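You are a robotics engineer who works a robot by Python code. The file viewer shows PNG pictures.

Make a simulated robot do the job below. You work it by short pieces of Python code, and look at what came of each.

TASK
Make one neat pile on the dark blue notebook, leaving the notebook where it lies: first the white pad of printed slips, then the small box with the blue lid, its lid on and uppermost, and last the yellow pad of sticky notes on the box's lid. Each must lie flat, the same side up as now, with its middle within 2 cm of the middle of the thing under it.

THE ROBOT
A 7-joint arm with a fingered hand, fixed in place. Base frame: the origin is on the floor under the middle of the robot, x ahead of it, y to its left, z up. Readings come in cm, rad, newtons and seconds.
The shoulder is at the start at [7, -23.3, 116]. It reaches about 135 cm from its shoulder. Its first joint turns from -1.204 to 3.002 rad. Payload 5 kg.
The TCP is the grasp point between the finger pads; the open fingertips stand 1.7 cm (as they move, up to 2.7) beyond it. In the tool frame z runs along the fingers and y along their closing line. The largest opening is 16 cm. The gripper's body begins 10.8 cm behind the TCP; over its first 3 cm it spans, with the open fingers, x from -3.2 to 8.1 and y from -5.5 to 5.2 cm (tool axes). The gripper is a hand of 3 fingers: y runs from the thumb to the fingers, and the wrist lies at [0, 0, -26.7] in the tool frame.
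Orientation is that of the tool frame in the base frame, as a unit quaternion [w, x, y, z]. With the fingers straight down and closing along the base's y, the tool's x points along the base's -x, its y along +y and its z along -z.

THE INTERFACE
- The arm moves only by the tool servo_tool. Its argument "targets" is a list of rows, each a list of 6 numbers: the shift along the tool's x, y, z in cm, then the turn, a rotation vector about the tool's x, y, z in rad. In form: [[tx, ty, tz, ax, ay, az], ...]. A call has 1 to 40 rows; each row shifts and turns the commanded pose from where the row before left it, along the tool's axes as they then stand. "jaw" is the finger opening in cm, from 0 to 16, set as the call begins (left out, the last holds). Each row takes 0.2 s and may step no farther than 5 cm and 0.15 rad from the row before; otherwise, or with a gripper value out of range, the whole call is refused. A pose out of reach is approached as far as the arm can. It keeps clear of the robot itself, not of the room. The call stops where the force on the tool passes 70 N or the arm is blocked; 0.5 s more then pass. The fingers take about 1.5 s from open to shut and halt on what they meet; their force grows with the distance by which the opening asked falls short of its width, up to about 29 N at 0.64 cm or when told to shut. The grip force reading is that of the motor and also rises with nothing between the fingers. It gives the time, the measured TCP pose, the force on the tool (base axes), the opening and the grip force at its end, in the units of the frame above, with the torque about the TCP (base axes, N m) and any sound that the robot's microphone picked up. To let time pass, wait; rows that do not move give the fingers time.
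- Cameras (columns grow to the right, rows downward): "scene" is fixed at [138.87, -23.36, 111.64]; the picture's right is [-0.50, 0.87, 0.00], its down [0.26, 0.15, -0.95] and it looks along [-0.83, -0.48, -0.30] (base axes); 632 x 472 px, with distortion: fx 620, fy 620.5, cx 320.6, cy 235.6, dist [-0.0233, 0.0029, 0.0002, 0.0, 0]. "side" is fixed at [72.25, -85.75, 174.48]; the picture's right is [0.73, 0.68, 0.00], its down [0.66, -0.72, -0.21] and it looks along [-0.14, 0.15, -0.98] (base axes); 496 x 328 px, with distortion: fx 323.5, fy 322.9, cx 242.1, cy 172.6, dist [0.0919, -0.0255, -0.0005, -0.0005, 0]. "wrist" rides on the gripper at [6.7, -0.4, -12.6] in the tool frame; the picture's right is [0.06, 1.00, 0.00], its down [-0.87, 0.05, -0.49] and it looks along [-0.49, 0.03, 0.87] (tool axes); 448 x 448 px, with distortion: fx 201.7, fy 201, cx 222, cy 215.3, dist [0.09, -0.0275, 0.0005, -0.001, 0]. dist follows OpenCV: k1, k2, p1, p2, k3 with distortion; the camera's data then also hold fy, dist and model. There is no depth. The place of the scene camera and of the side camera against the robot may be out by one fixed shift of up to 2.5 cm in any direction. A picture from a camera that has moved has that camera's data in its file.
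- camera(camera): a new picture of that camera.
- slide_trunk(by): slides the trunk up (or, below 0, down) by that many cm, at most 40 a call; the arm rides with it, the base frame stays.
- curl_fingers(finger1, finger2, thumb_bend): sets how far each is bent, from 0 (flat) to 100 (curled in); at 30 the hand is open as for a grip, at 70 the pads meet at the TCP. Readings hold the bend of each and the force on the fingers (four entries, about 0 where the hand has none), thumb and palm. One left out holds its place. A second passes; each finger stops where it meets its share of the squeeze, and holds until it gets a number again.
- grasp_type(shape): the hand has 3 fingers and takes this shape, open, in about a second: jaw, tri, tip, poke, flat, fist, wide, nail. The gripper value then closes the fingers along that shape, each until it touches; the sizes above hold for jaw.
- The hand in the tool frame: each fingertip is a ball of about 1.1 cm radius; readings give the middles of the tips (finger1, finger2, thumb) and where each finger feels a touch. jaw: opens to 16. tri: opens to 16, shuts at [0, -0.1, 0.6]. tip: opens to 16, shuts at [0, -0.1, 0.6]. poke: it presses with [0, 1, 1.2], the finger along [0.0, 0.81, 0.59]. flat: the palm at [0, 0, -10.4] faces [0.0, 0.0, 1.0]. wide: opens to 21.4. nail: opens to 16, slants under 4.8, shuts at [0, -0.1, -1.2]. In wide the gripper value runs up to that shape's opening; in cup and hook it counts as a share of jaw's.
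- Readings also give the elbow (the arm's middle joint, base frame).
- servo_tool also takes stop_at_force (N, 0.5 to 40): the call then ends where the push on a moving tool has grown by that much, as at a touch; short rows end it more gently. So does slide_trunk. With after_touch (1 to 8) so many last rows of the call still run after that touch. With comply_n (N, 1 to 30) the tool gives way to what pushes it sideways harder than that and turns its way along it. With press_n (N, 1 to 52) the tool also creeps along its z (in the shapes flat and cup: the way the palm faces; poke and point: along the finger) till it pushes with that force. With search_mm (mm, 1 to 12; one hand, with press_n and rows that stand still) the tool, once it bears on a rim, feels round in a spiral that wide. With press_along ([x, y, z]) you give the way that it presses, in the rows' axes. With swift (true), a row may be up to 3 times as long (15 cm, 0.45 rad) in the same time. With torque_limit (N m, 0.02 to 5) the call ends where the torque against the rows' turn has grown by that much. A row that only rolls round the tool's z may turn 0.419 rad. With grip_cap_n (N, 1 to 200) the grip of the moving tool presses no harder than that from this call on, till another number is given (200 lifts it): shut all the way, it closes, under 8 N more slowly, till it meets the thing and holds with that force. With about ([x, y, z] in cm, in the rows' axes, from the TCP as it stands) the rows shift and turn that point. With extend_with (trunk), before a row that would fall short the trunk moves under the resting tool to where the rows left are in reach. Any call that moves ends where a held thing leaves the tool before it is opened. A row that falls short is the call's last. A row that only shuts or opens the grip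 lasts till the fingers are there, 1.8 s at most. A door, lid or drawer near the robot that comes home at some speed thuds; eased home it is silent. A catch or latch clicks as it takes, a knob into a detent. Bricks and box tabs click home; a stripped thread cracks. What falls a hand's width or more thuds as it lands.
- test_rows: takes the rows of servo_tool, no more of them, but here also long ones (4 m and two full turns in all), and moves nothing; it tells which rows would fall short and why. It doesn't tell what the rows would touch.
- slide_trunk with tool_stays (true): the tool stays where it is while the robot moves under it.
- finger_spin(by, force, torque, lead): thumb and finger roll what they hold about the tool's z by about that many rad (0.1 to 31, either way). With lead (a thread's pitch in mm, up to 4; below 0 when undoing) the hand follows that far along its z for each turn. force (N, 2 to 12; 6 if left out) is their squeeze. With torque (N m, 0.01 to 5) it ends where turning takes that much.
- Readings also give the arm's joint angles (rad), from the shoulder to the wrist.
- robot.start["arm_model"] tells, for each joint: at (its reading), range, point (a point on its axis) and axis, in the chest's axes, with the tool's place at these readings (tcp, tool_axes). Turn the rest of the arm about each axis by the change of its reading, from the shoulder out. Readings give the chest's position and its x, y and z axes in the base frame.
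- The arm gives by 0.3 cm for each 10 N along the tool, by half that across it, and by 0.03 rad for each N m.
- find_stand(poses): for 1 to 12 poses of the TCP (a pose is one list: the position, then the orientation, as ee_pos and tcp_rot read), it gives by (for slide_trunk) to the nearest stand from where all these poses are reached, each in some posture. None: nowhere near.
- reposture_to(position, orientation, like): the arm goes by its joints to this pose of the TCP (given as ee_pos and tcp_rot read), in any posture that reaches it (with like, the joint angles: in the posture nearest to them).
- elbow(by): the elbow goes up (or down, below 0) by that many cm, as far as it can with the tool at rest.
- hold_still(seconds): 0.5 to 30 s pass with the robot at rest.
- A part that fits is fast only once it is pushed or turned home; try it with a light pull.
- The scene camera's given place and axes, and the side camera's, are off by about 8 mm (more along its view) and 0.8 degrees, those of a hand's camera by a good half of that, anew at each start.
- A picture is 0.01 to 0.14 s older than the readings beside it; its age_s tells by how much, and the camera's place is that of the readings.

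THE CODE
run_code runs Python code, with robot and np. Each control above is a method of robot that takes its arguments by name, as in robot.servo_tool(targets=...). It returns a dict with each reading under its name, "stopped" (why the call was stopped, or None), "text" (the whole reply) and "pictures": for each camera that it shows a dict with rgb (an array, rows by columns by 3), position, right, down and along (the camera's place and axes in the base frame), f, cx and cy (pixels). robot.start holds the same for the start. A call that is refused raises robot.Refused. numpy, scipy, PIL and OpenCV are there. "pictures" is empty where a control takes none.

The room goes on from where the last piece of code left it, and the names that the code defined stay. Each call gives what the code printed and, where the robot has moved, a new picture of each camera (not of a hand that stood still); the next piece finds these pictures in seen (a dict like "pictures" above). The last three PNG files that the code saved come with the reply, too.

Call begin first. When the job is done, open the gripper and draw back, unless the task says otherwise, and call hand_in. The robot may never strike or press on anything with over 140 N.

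Request:
begin()

```text
The code runs in /workdir/runs/start0.
time: 0.0
ee_pos: [40.33, -56.51, 96.44]
tcp_rot: [0.0, 0.0, 1.0, -0.001]
force: [0.0, -0.1, 0.8]
torque: [0.01, 0.03, 0.02]
width: 15.95
gripper_force: 0.1
shape: jaw
bend: [30.0, 30.0, 30.0]
finger forces: [0.0, 0.0, 0.0, 0.0, 0.0, 0.0]
fingertips: [[1.56, 8.97, 0.69], [-1.43, 8.99, 0.67], [0.03, -9.21, 0.46]]
joint angles: [0.386, 2.007, -0.264, 2.368, -1.379, 0.382, 0.693]
elbow: [1.84, -74.49, 138.68]
trunk travel left (down, up): [-55.0, 39.0]
chest position: [0.1, -0.68, 115.92]
chest axes: [[1.0, 0.0, -0.0014], [0.0, 1.0, 0.0058], [0.0014, -0.0058, 1.0]]
at 0 s; pictures: scene, wrist, side
```

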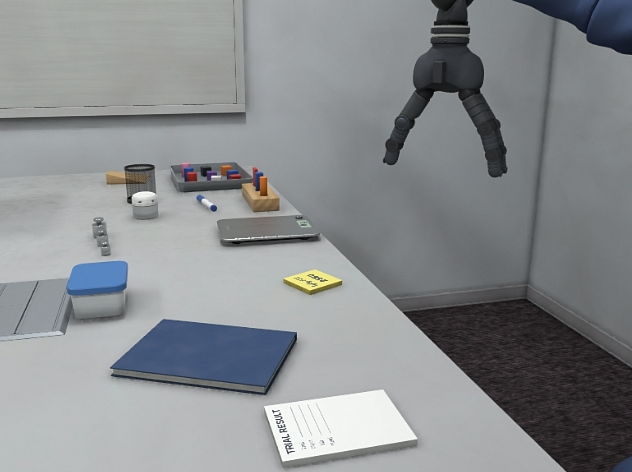

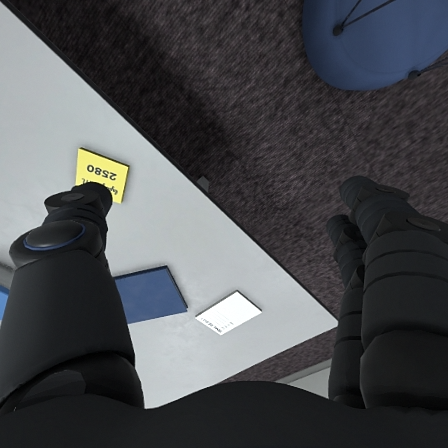

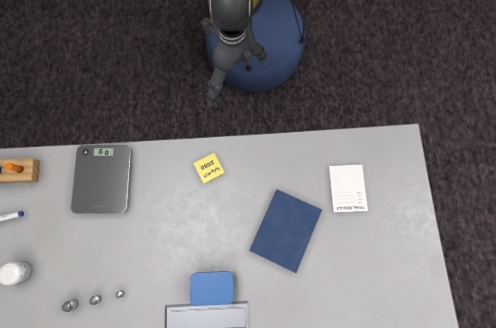

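```python
import numpy as np, cv2
from PIL import Image
s=robot.start
for k,v in s.items():
    if k!='pictures': print(k, v)
for c,p in s['pictures'].items():
    print(c,{k:(v if k!='rgb' else v.shape) for k,v in p.items()})
def up(p,name,sc=3,box=None):
    im=Image.fromarray(p['rgb'] if isinstance(p,dict) else p)
    if box: im=im.crop(box)
    im=im.resize((int(im.width*sc),int(im.height*sc)),Image.BICUBIC); im.save(name)
up(s['pictures']['scene'],'a.png',3,(0,220,480,472))
up(s['pictures']['side'],'b.png',5,(130,120,430,328))
up(s['pictures']['wrist'],'c.png',3)
```

```text
stopped None
text time: 0.0
ee_pos: [40.33, -56.51, 96.44]
tcp_rot: [0.0, 0.0, 1.0, -0.001]
force: [0.0, -0.1, 0.8]
torque: [0.01, 0.03, 0.02]
width: 15.95
gripper_force: 0.1
shape: jaw
bend: [30.0, 30.0, 30.0]
finger forces: [0.0, 0.0, 0.0, 0.0, 0.0, 0.0]
fingertips: [[1.56, 8.97, 0.69], [-1.43, 8.99, 0.67], [0.03, -9.21, 0.46]]
joint angles: [0.386, 2.007, -0.264, 2.368, -1.379, 0.382, 0.693]
elbow: [1.84, -74.49, 138.68]
trunk travel left (down, up): [-55.0, 39.0]
chest position: [0.1, -0.68, 115.92]
chest axes: [[1.0, 0.0, -0.0014], [0.0, 1.0, 0.0058], [0.0014, -0.0058, 1.0]]
time 0.0
ee_pos [40.33, -56.51, 96.44]
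tcp_rot [0.0, 0.0, 1.0, -0.001]
force [0.0, -0.1, 0.8]
torque [0.01, 0.03, 0.02]
width 15.95
gripper_force 0.1
shape jaw
bend [30.0, 30.0, 30.0]
finger forces [0.0, 0.0, 0.0, 0.0, 0.0, 0.0]
fingertips [[1.56, 8.97, 0.69], [-1.43, 8.99, 0.67], [0.03, -9.21, 0.46]]
joint angles [0.386, 2.007, -0.264, 2.368, -1.379, 0.382, 0.693]
elbow [1.84, -74.49, 138.68]
trunk travel left (down, up) [-55.0, 39.0]
chest position [0.1, -0.68, 115.92]
chest axes [[1.0, 0.0, -0.0014], [0.0, 1.0, 0.0058], [0.0014, -0.0058, 1.0]]
arm_model {'at': [0.38519, 2.00643, -0.26372, 2.36824, -1.37916, 0.38153, 0.69324], 'range': [[-1.15192, 2.96706], [-0.40143, 2.56563], [-2.56563, 2.56563], [0.03491, 2.51327], [-1.46608, 1.46608], [-2.00713, 2.00713], [-3.00197, 3.00197]], 'point': [[6.84, -13.85, 0.14], [6.84, -22.65, 0.19], [4.16, -37.88, 6.87], [1.61, -73.85, 22.99], [37.81, -52.31, 16.72], [40.06, -55.1, 8.01], [40.07, -55.16, 2.51]], 'axis': [[0.0, -1.0, 0.0058], [-0.9262, -0.0022, -0.3771], [-0.1591, -0.9043, 0.396], [-0.0886, 0.4126, 0.9066], [0.5924, -0.7099, 0.381], [0.7692, 0.639, -0.0055], [0.0018, -0.0108, -0.9999]], 'slides': [False, False, False, False, False, False, False], 'tcp': [40.11, -55.39, -18.66], 'tool_axes': [[-1.0, 0.0001, -0.0018], [0.0001, 0.9999, -0.0108], [0.0018, -0.0108, -0.9999]]}
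scene {'position': array([138.87, -23.36, 111.64]), 'right': array([-0.499 ,  0.8666,  0.    ]), 'down': array([ 0.2603,  0.1499, -0.9538]), 'along': array([-0.8266, -0.4759, -0.3004]), 'f': 620.0, 'cx': 320.6, 'cy': 235.6, 'fy': 620.5, 'dist': array([-0.0233,  0.0029,  0.0002,  0.    ,  0.    ]), 'model': 'radial', 'age_s': 0.027, 'rgb': (472, 632, 3)}
wrist {'position': array([ 33.76, -56.93, 109.17]), 'right': array([-6.290e-02,  9.981e-01, -8.000e-04]), 'down': array([0.8695, 0.0552, 0.4908]), 'along': array([ 0.4899,  0.0301, -0.8713]), 'f': 201.7, 'cx': 222.0, 'cy': 215.3, 'fy': 201.0, 'dist': array([ 0.09  , -0.0275,  0.0005, -0.001 ,  0.    ]), 'model': 'radial', 'age_s': 0.051, 'rgb': (448, 448, 3)}
side {'position': array([ 72.25, -85.75, 174.48]), 'right': array([0.7335, 0.6797, 0.    ]), 'down': array([ 0.6647, -0.7173, -0.2088]), 'along': array([-0.1419,  0.1532, -0.978 ]), 'f': 323.5, 'cx': 242.1, 'cy': 172.6, 'fy': 322.9, 'dist': array([ 0.0919, -0.0255, -0.0005, -0.0005,  0.    ]), 'model': 'radial', 'age_s': 0.027, 'rgb': (328, 496, 3)}
at 0 s; pictures: a.png, b.png, c.png
```

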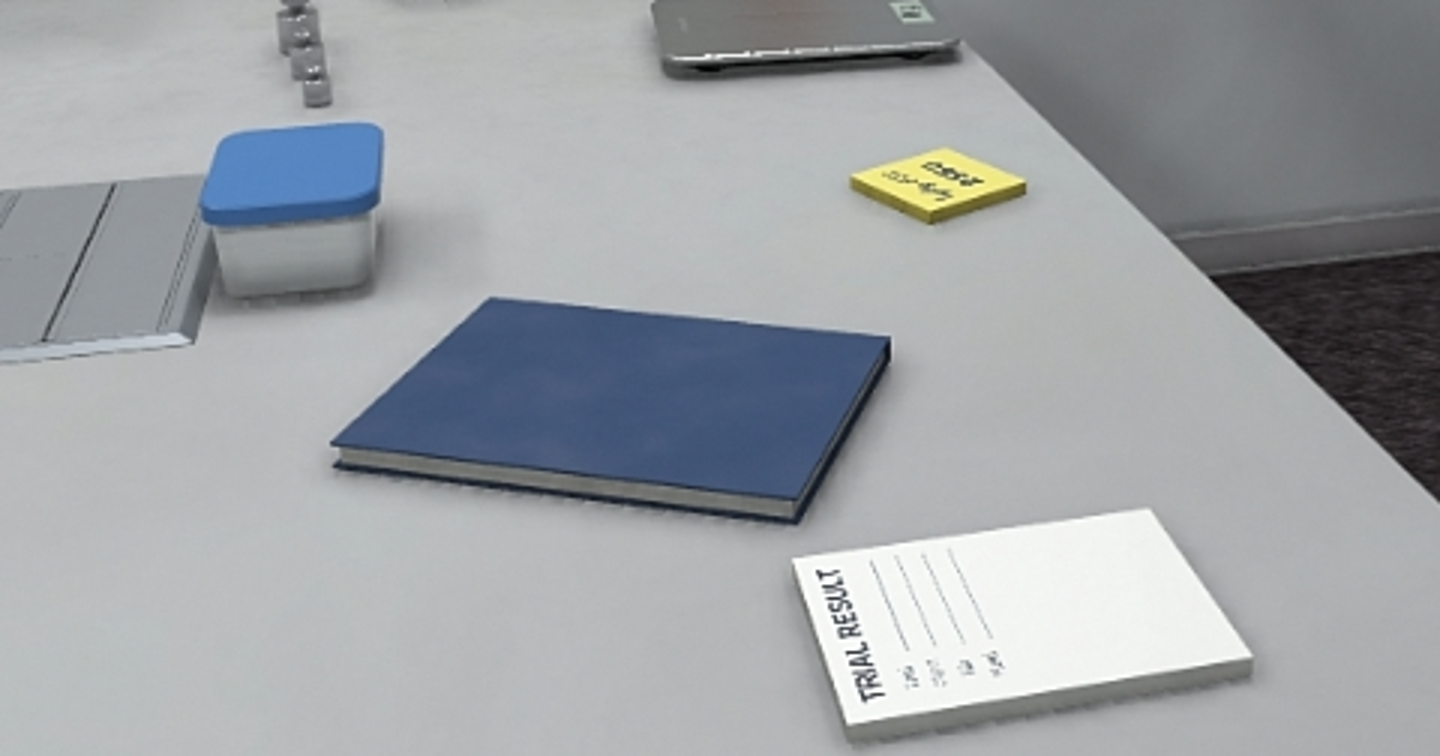

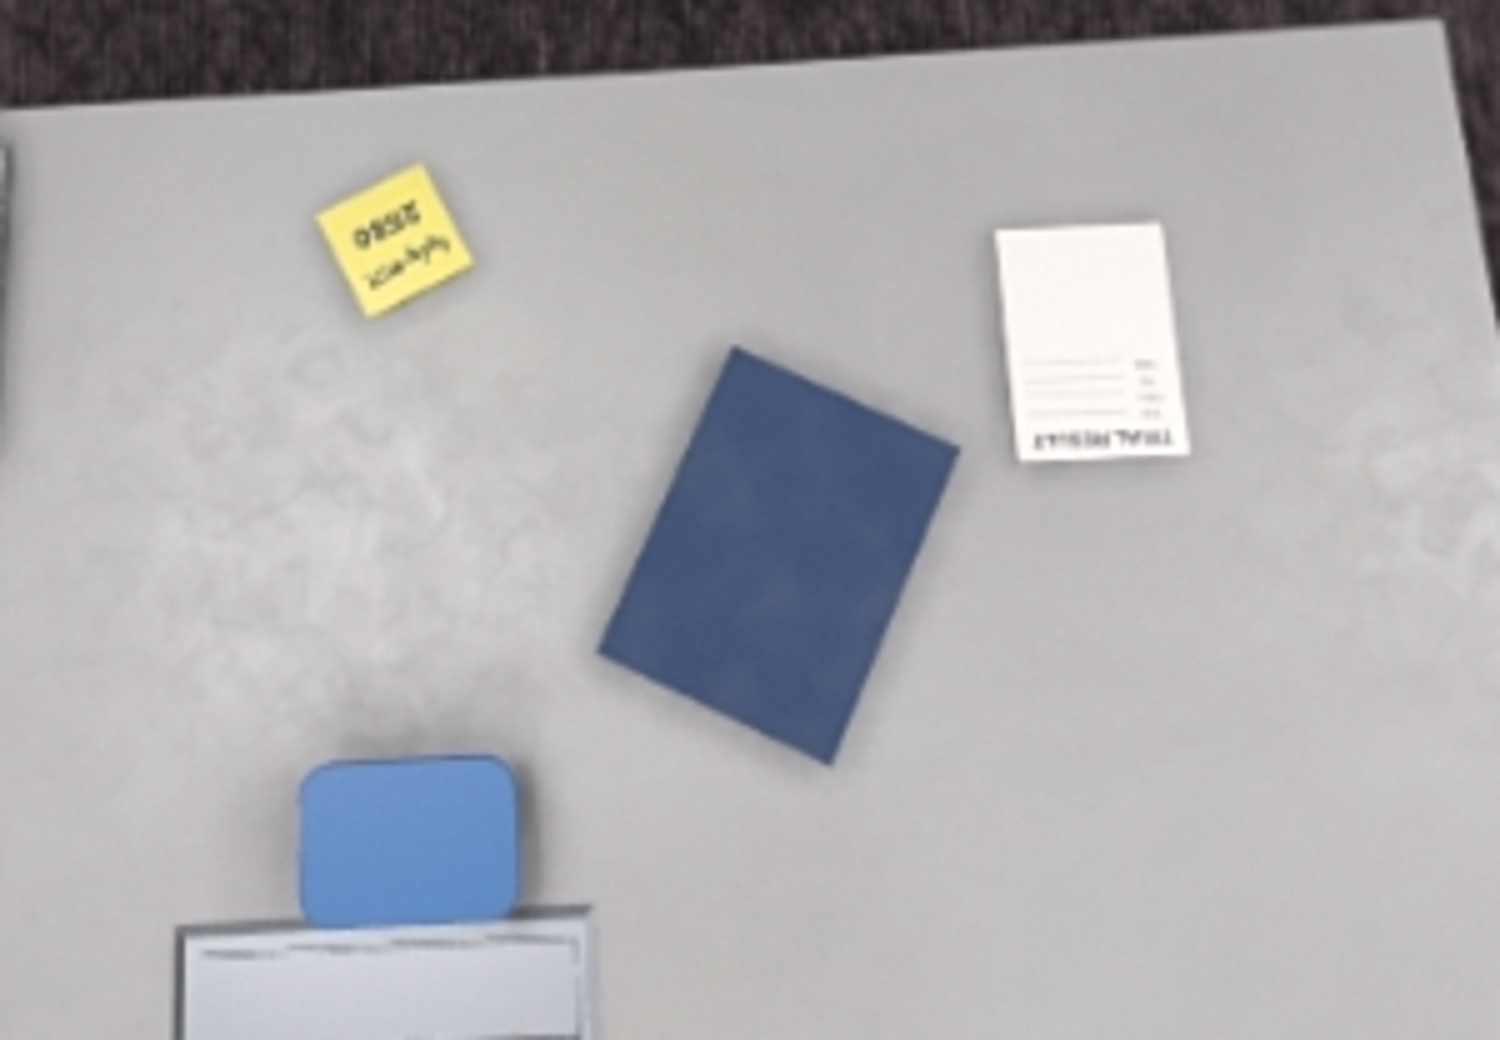

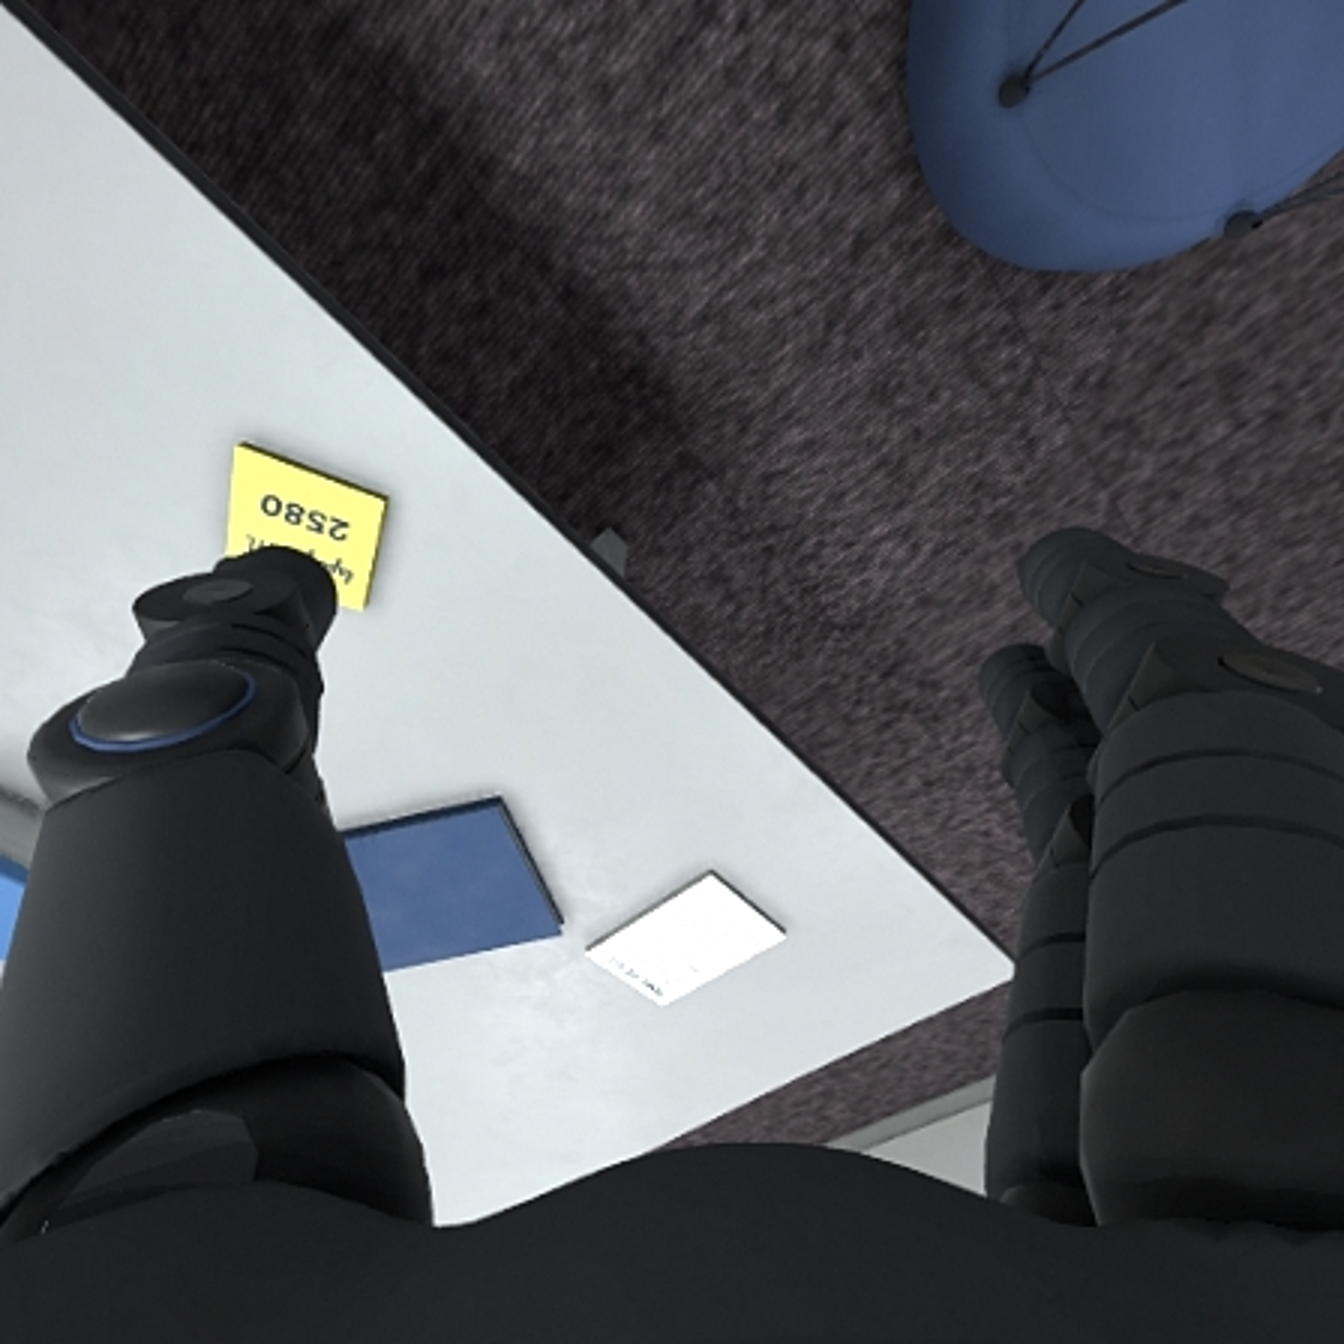

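```python
from scipy.spatial.transform import Rotation as Rot
def K(p): return np.array([[p['f'],0,p['cx']],[0,p['fy'],p['cy']],[0,0,1.]])
def Rc(p): return np.array([p['right'],p['down'],p['along']])
def ray(p,uv):
    x=cv2.undistortPointsIter(np.array([[uv]],float),K(p),np.array(p['dist']),None,None,(3,100,1e-9))[0,0]
    d=Rc(p).T@np.array([x[0],x[1],1]); return np.array(p['position']),d/np.linalg.norm(d)
def proj(p,X):
    X=np.atleast_2d(np.array(X,float)); Y=(X-p['position'])@Rc(p).T
    return cv2.projectPoints(Y,np.zeros(3),np.zeros(3),K(p),np.array(p['dist']))[0][:,0]
def onz(p,uv,z):
    o,d=ray(p,uv); return o+d*(z-o[2])/d[2]
def tri(obs):
    A=np.zeros((3,3));b=np.zeros(3)
    rs=[ray(p,uv) for p,uv in obs]
    for o,d in rs:
        M=np.eye(3)-np.outer(d,d);A+=M;b+=M@o
    X=np.linalg.solve(A,b)
    return X,[round(float(np.linalg.norm(np.cross(X-o,d))),2) for o,d in rs]
def un(uv,sc,o=(0,0)): return ((uv[0]+.5)/sc-.5+o[0],(uv[1]+.5)/sc-.5+o[1])
P0=s['pictures']
S=lambda uv:(P0['scene'],un(uv,3,(0,220)))
D=lambda uv:(P0['side'],un(uv,5,(130,120)))
W=lambda uv:(P0['wrist'],un(uv,3))
np.set_printoptions(precision=2,suppress=True)
pts={'pad':[[S((792,559)),D((1020,461)),W((587,950))],[S((848,725)),D((1190,454)),W((663,1006))],[S((1253,657)),D((1161,222)),W((786,934))],[S((1148,508)),D((996,230)),W((712,874))]],
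'nb':[[S((491,297)),D((598,652))],[S((331,443)),D((832,767))],[S((797,499)),D((961,449)),W((561,932))],[S((890,337)),D((734,346)),W((499,799))]],
'st':[[S((850,182)),D((368,319))],[S((931,209)),D((475,264)),W((362,610))],[S((1026,183)),D((422,162)),W((385,499))],[S((944,148)),D((315,215)),W((237,446))]]}
for k,v in pts.items():
    for o in v:
        print(k,*tri(o), '2cam',*tri(o[:2]))
for uv in [(299,760),(519,754),(520,920),(302,928)]:
    print(onz(*D(uv),79))
```

```text
pad [ 87.63 -60.26  71.88] [0.71, 1.06, 1.0] 2cam [ 87.49 -59.79  71.28] [0.68, 0.68]
pad [ 95.12 -52.72  72.19] [0.76, 1.1, 0.98] 2cam [ 94.87 -52.33  71.42] [0.71, 0.71]
pad [ 84.51 -42.17  71.78] [0.76, 1.1, 0.56] 2cam [ 84.22 -41.92  71.3 ] [0.86, 0.86]
pad [ 77.15 -49.7   71.67] [0.74, 1.13, 0.67] 2cam [ 76.85 -49.4   71.17] [0.84, 0.84]
nb [ 75.95 -86.48  71.37] [0.6, 0.6] 2cam [ 75.95 -86.48  71.37] [0.6, 0.6]
nb [ 90.78 -81.7   71.61] [0.52, 0.52] 2cam [ 90.78 -81.7   71.61] [0.52, 0.52]
nb [ 84.41 -62.38  72.33] [0.81, 1.12, 1.21] 2cam [ 84.27 -61.8   71.63] [0.67, 0.67]
nb [ 69.45 -67.2   71.81] [0.69, 1.16, 1.14] 2cam [ 69.45 -66.59  71.38] [0.71, 0.71]
st [ 50.67 -81.25  70.08] [0.7, 0.7] 2cam [ 50.67 -81.25  70.08] [0.7, 0.7]
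st [ 53.25 -74.72  71.39] [0.89, 1.29, 1.55] 2cam [ 53.38 -73.92  70.81] [0.69, 0.69]
st [ 45.84 -72.23  70.9 ] [0.88, 1.5, 1.53] 2cam [ 46.06 -71.41  70.48] [0.89, 0.89]
st [ 43.25 -79.57  71.19] [1.1, 1.43, 1.71] 2cam [ 43.39 -78.76  70.44] [0.84, 0.84]
[  66.9  -101.71   79.  ]
[ 75.77 -93.13  79.  ]
[ 81.71 -99.37  79.  ]
[  73.2  -107.71   79.  ]
at 0 s; pictures: none, as the robot has not moved
```

```python
last=robot.start
def q2R(q): return Rot.from_quat([q[1],q[2],q[3],q[0]]).as_matrix()
def R2q(R):
    q=Rot.from_matrix(R).as_quat(); return [float(q[3]),float(q[0]),float(q[1]),float(q[2])]
def pose(r=None):
    r=r or last
    return np.array(r['ee_pos'],float),q2R(r['tcp_rot'])
R0=np.array([[-1,0,0],[0,1,0],[0,0,-1.]])
def Rd(yaw,tilt=0,roll=0):
    # yaw deg about base z; tilt>0: fingers lean outward (toward tool -x)
    return Rot.from_euler('z',yaw,degrees=True).as_matrix()@R0@Rot.from_euler('y',-tilt,degrees=True).as_matrix()@Rot.from_euler('x',roll,degrees=True).as_matrix()
def mkrows(p0,Ra,p1,Rb,step=3.0,astep=0.1):
    p1=np.array(p1,float)
    rv=Rot.from_matrix(Ra.T@Rb).as_rotvec()
    n=max(1,int(np.ceil(np.linalg.norm(p1-p0)/step)),int(np.ceil(np.linalg.norm(rv)/astep)))
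    rows=[];R=Ra.copy()
    for i in range(n):
        rows.append([float(x) for x in np.r_[R.T@((p1-p0)/n),rv/n]])
        R=R@Rot.from_rotvec(rv/n).as_matrix()
    return rows
def brief(r):
    p,R=pose(r)
    print('pos',p,'z',R[:,2],'yaw %.1f'%(np.degrees(np.arctan2(R[1,1],R[0,1]))-90),'F',r['force'],'T',r['torque'],'w',r['width'],'g',r['gripper_force'],'stop',r['stopped'])
def go(p1,Rb=None,step=3.0,astep=0.1,q=False,**kw):
    global last
    p0,Ra=pose()
    if Rb is None: Rb=Ra
    rows=mkrows(p0,Ra,p1,Rb,step,astep)
    for i in range(0,len(rows),40):
        last=robot.servo_tool(targets=rows[i:i+40],**kw)
        if last['stopped']: break
    if not q: brief(last)
    return last
def test(p1,Rb):
    p0,Ra=pose(); r=robot.test_rows(targets=mkrows(p0,Ra,p1,Rb,4,0.14)); print(r['text'])
print(Rd(-45,20))
test([86,-51,90],Rd(-45))
for p,R in [([86,-51,72],Rd(-45)),([80,-74,74],Rd(-72)),([74,-100,75],Rd(-45)),([74,-100,75],Rd(-45,15)),([74,-100,75],Rd(-45,30)),([48,-77,72],Rd(-20))]:
    print(p,robot.find_stand(poses=[list(p)+R2q(R)])['text'])
```

```text
[[-0.66  0.71  0.24]
 [ 0.66  0.71 -0.24]
 [-0.34  0.   -0.94]]
every row is in reach
fingertips at the last pose, as now bent (base frame): [[91.3, -43.5, 89.5], [93.4, -45.6, 89.5], [79.5, -57.4, 89.6]]
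[86, -51, 72] by: 0.0
[80, -74, 74] by: -10.0
[74, -100, 75] by: -10.0
[74, -100, 75] by: -10.0
[74, -100, 75] by: -10.0
[48, -77, 72] by: 0.0
at 0 s; pictures: scene, wrist, side
```

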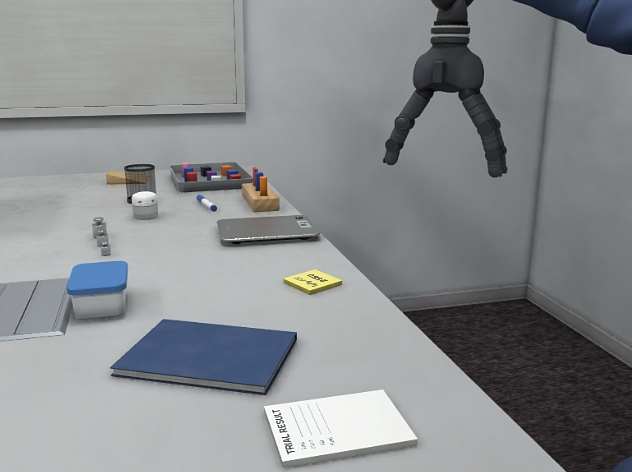

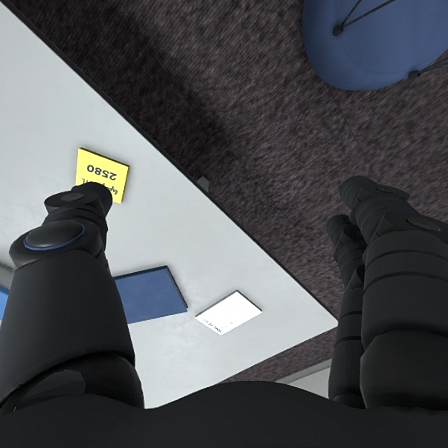

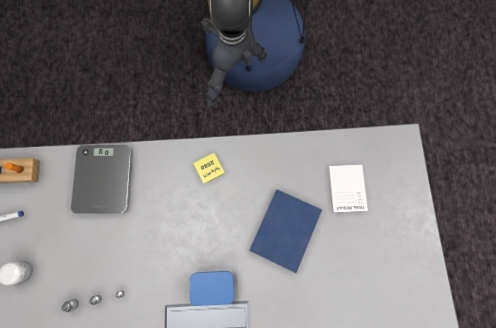

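```python
last=robot.slide_trunk(by=-10,tool_stays=True); brief(last)
views={}
def snap(name):
    views[name]=dict(p=robot.camera(camera='wrist')['pictures']['wrist'],pose=pose())
    return views[name]['p']
go([62,-70,92],Rd(-45)); snap('v1')
go([76,-62,88],Rd(-45)); snap('v2')
go([84,-49,84],Rd(-45)); snap('v3')
for n in ['v1','v2','v3']: up(views[n]['p'],n+'.png',2.5)
print(last['text'])
```

```text
pos [ 40.37 -56.46  96.48] z [ 0.  0. -1.] yaw 0.0 F [0.2, 0.4, 0.3] T [-0.02, 0.01, 0.04] w 15.96 g 0.2 stop None
pos [ 61.81 -69.84  92.08] z [-0.  0. -1.] yaw -44.7 F [-0.2, -0.4, -0.3] T [0.02, -0.01, 0.01] w 15.96 g 0.0 stop None
pos [ 76.04 -62.28  87.94] z [ 0.  0. -1.] yaw -45.3 F [-0.7, 0.2, 0.3] T [-0.01, -0.01, -0.01] w 15.96 g 0.1 stop None
pos [ 84.14 -48.79  84.27] z [ 0.  0. -1.] yaw -45.3 F [-0.2, 0.1, -0.1] T [-0.01, 0.02, 0.0] w 15.96 g 0.1 stop None
time: 9.0
ee_pos: [84.14, -48.79, 84.27]
tcp_rot: [0.001, 0.385, 0.923, 0.001]
force: [-0.2, 0.1, -0.1]
torque: [-0.01, 0.02, 0.0]
width: 15.96
gripper_force: 0.1
shape: jaw
bend: [30.0, 30.0, 30.0]
finger forces: [0.1, 0.0, 0.0, 0.0, 0.1, 0.0]
fingertips: [[1.55, 8.93, 0.57], [-1.55, 8.97, 0.59], [0.03, -9.21, 0.46]]
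joint angles: [-0.831, 2.463, 0.532, 1.513, -1.084, 0.574, 1.473]
elbow: [42.59, -57.16, 133.66]
joints allow a turn about the tool's z of: [1.571, -4.538]
trunk travel left (down, up): [-45.0, 49.0]
chest position: [0.47, -0.47, 105.97]
chest axes: [[1.0, 0.0002, -0.0045], [-0.0002, 1.0, 0.0048], [0.0045, -0.0048, 1.0]]
at 9 s; pictures: scene, wrist, side, v1.png, v2.png, v3.png
```

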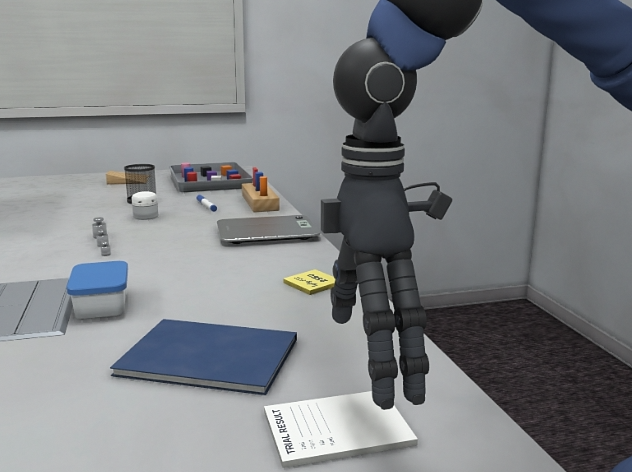

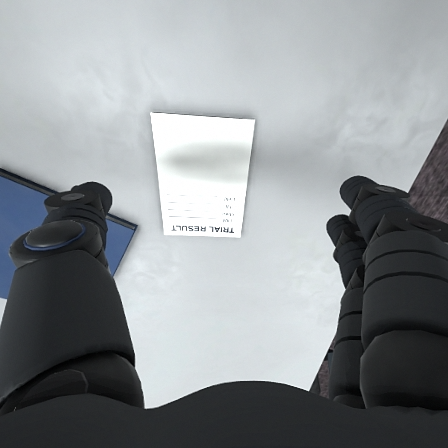

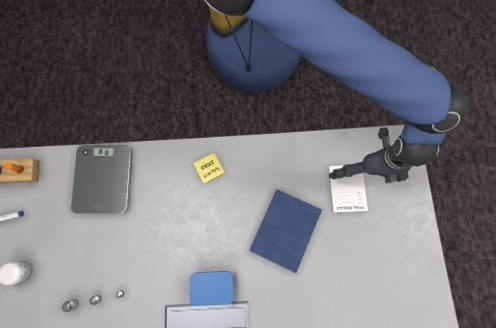

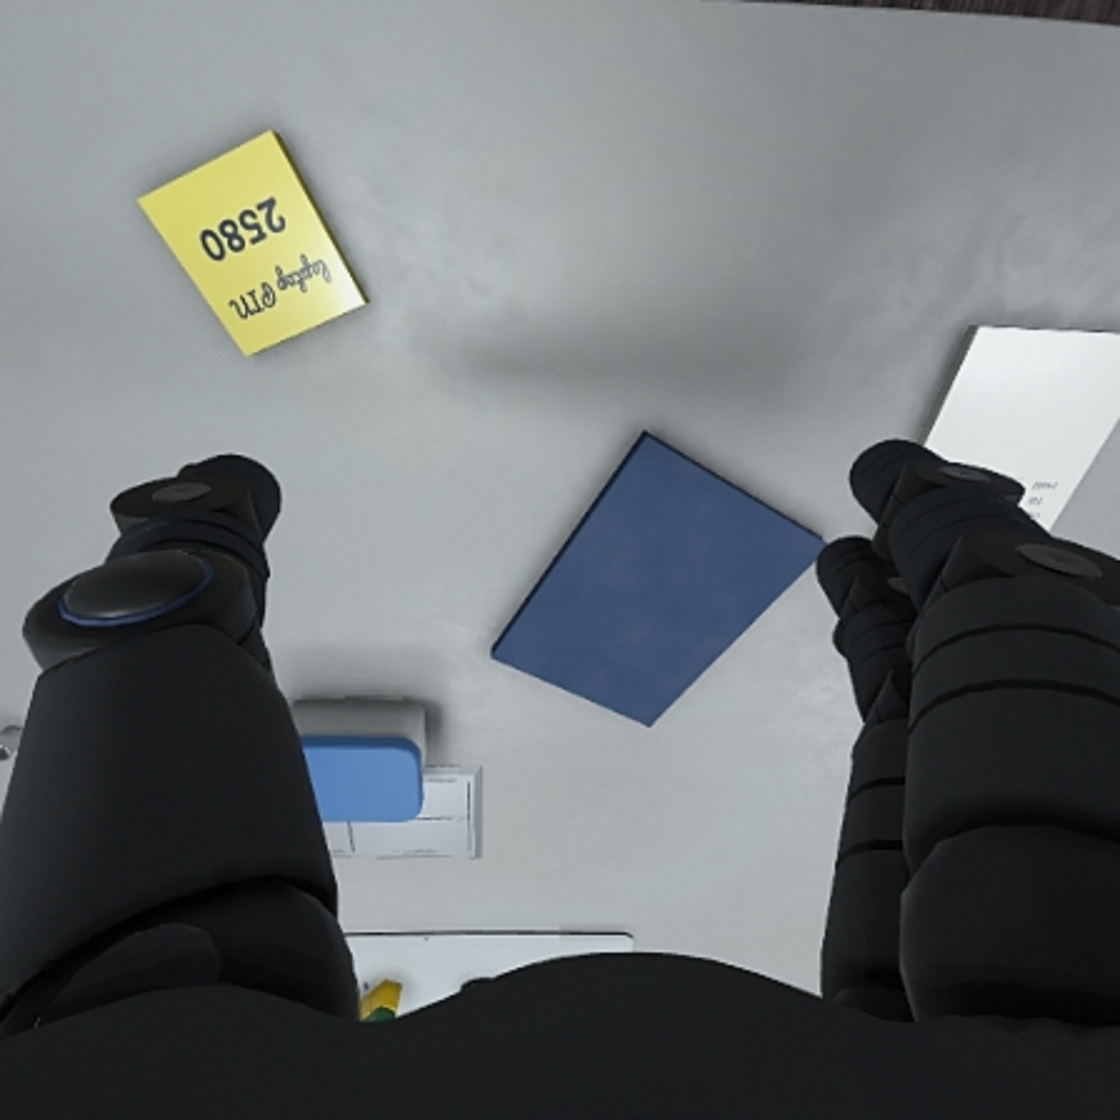

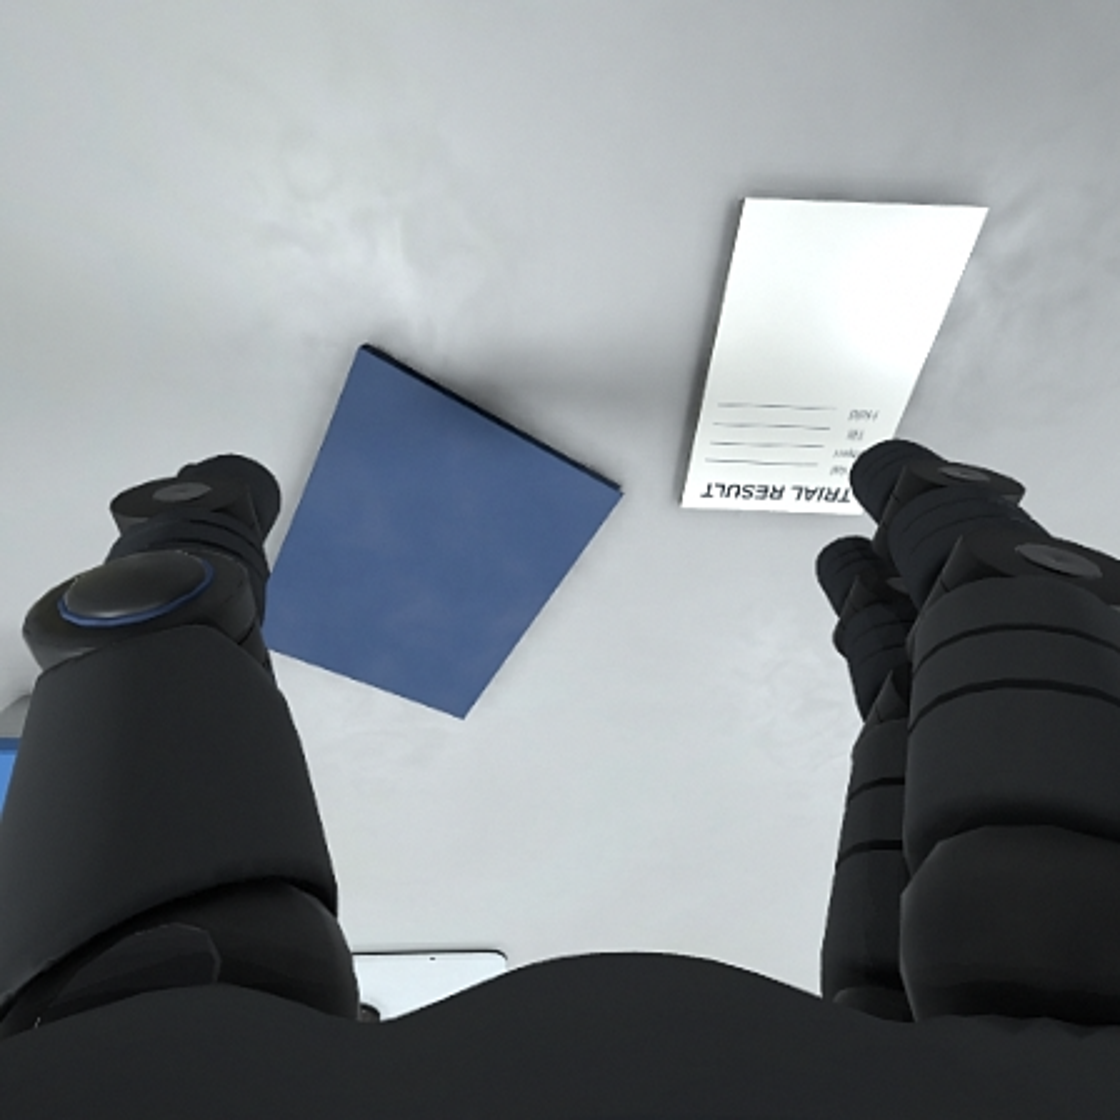

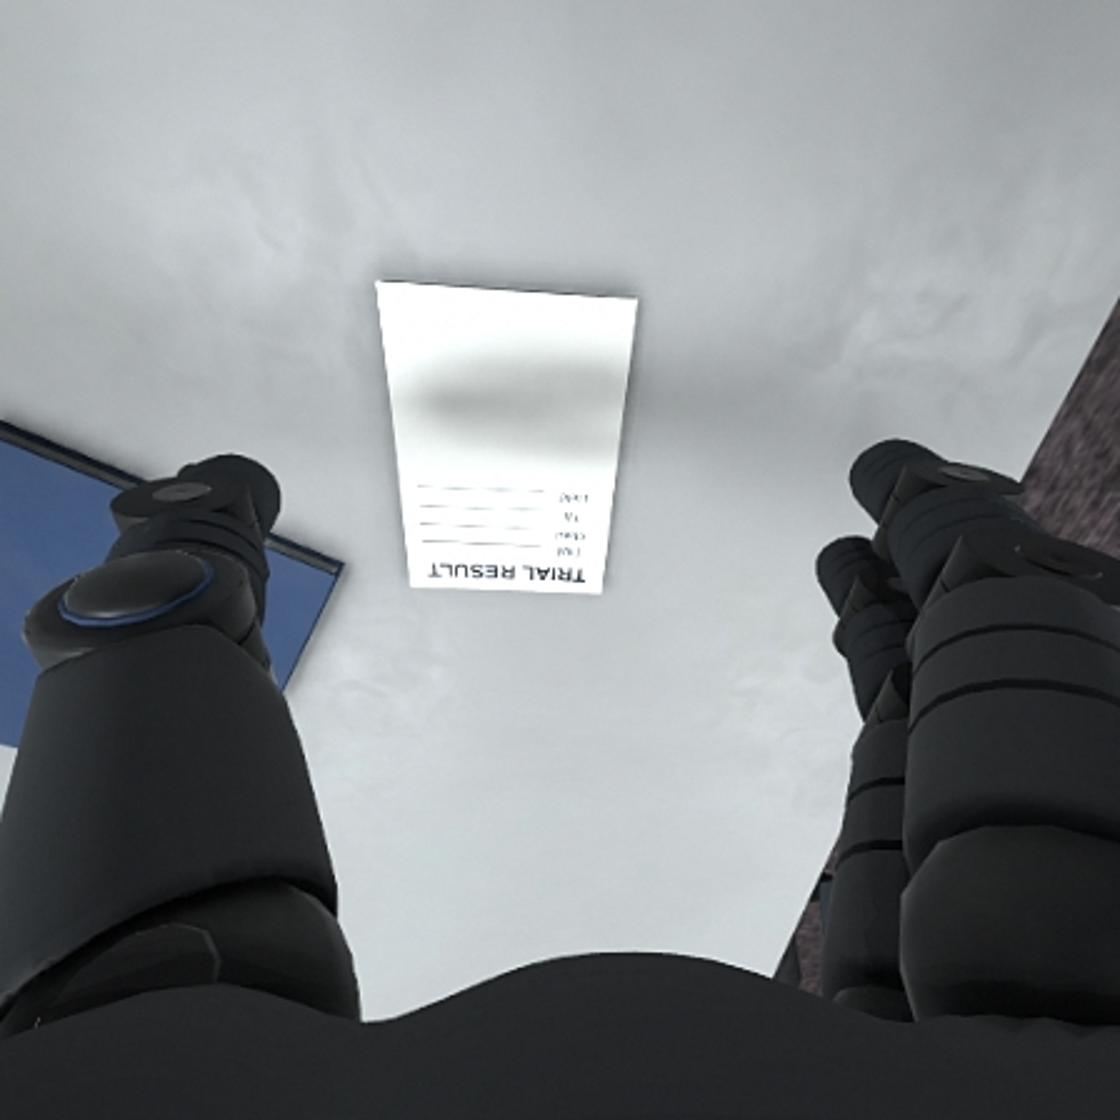

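```python
go([80,-58,90],Rd(-125)); snap('v4')
go([77,-72,86],Rd(-72)); snap('v5')
go([66,-92,88],Rd(-47)); snap('v6')
for n in ['v4','v5','v6']: up(views[n]['p'],n+'.png',2.5)
print(last['text'])
```

```text
pos [ 80.1  -58.19  89.9 ] z [-0.01 -0.   -1.  ] yaw -124.5 F [0.2, 0.7, 0.7] T [0.01, 0.02, -0.02] w 15.96 g 0.1 stop None
pos [ 76.84 -71.99  86.05] z [ 0.  0. -1.] yaw -72.0 F [-0.9, 0.3, -0.1] T [0.0, -0.01, -0.02] w 15.96 g 0.1 stop None
pos [ 65.96 -92.01  88.12] z [ 0.   -0.01 -1.  ] yaw -47.3 F [-0.4, -0.5, 0.3] T [-0.02, 0.02, 0.0] w 15.96 g 0.1 stop None
time: 17.4
ee_pos: [65.96, -92.01, 88.12]
tcp_rot: [0.003, 0.401, 0.916, -0.003]
force: [-0.4, -0.5, 0.3]
torque: [-0.02, 0.02, 0.0]
width: 15.96
gripper_force: 0.1
shape: jaw
bend: [30.0, 30.0, 30.0]
finger forces: [0.0, 0.0, 0.1, 0.0, 0.0, 0.0]
fingertips: [[1.55, 8.93, 0.57], [-1.55, 8.97, 0.59], [0.03, -9.21, 0.46]]
joint angles: [-0.545, 2.224, -0.045, 1.183, -1.117, 0.747, 0.799]
elbow: [27.73, -68.02, 133.02]
joints allow a turn about the tool's z of: [2.269, -4.538]
trunk travel left (down, up): [-45.0, 49.0]
chest position: [0.37, -0.75, 105.87]
chest axes: [[1.0, 0.0, -0.0034], [0.0, 1.0, 0.0065], [0.0034, -0.0065, 1.0]]
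at 17 s; pictures: scene, wrist, side, v4.png, v5.png, v6.png
```

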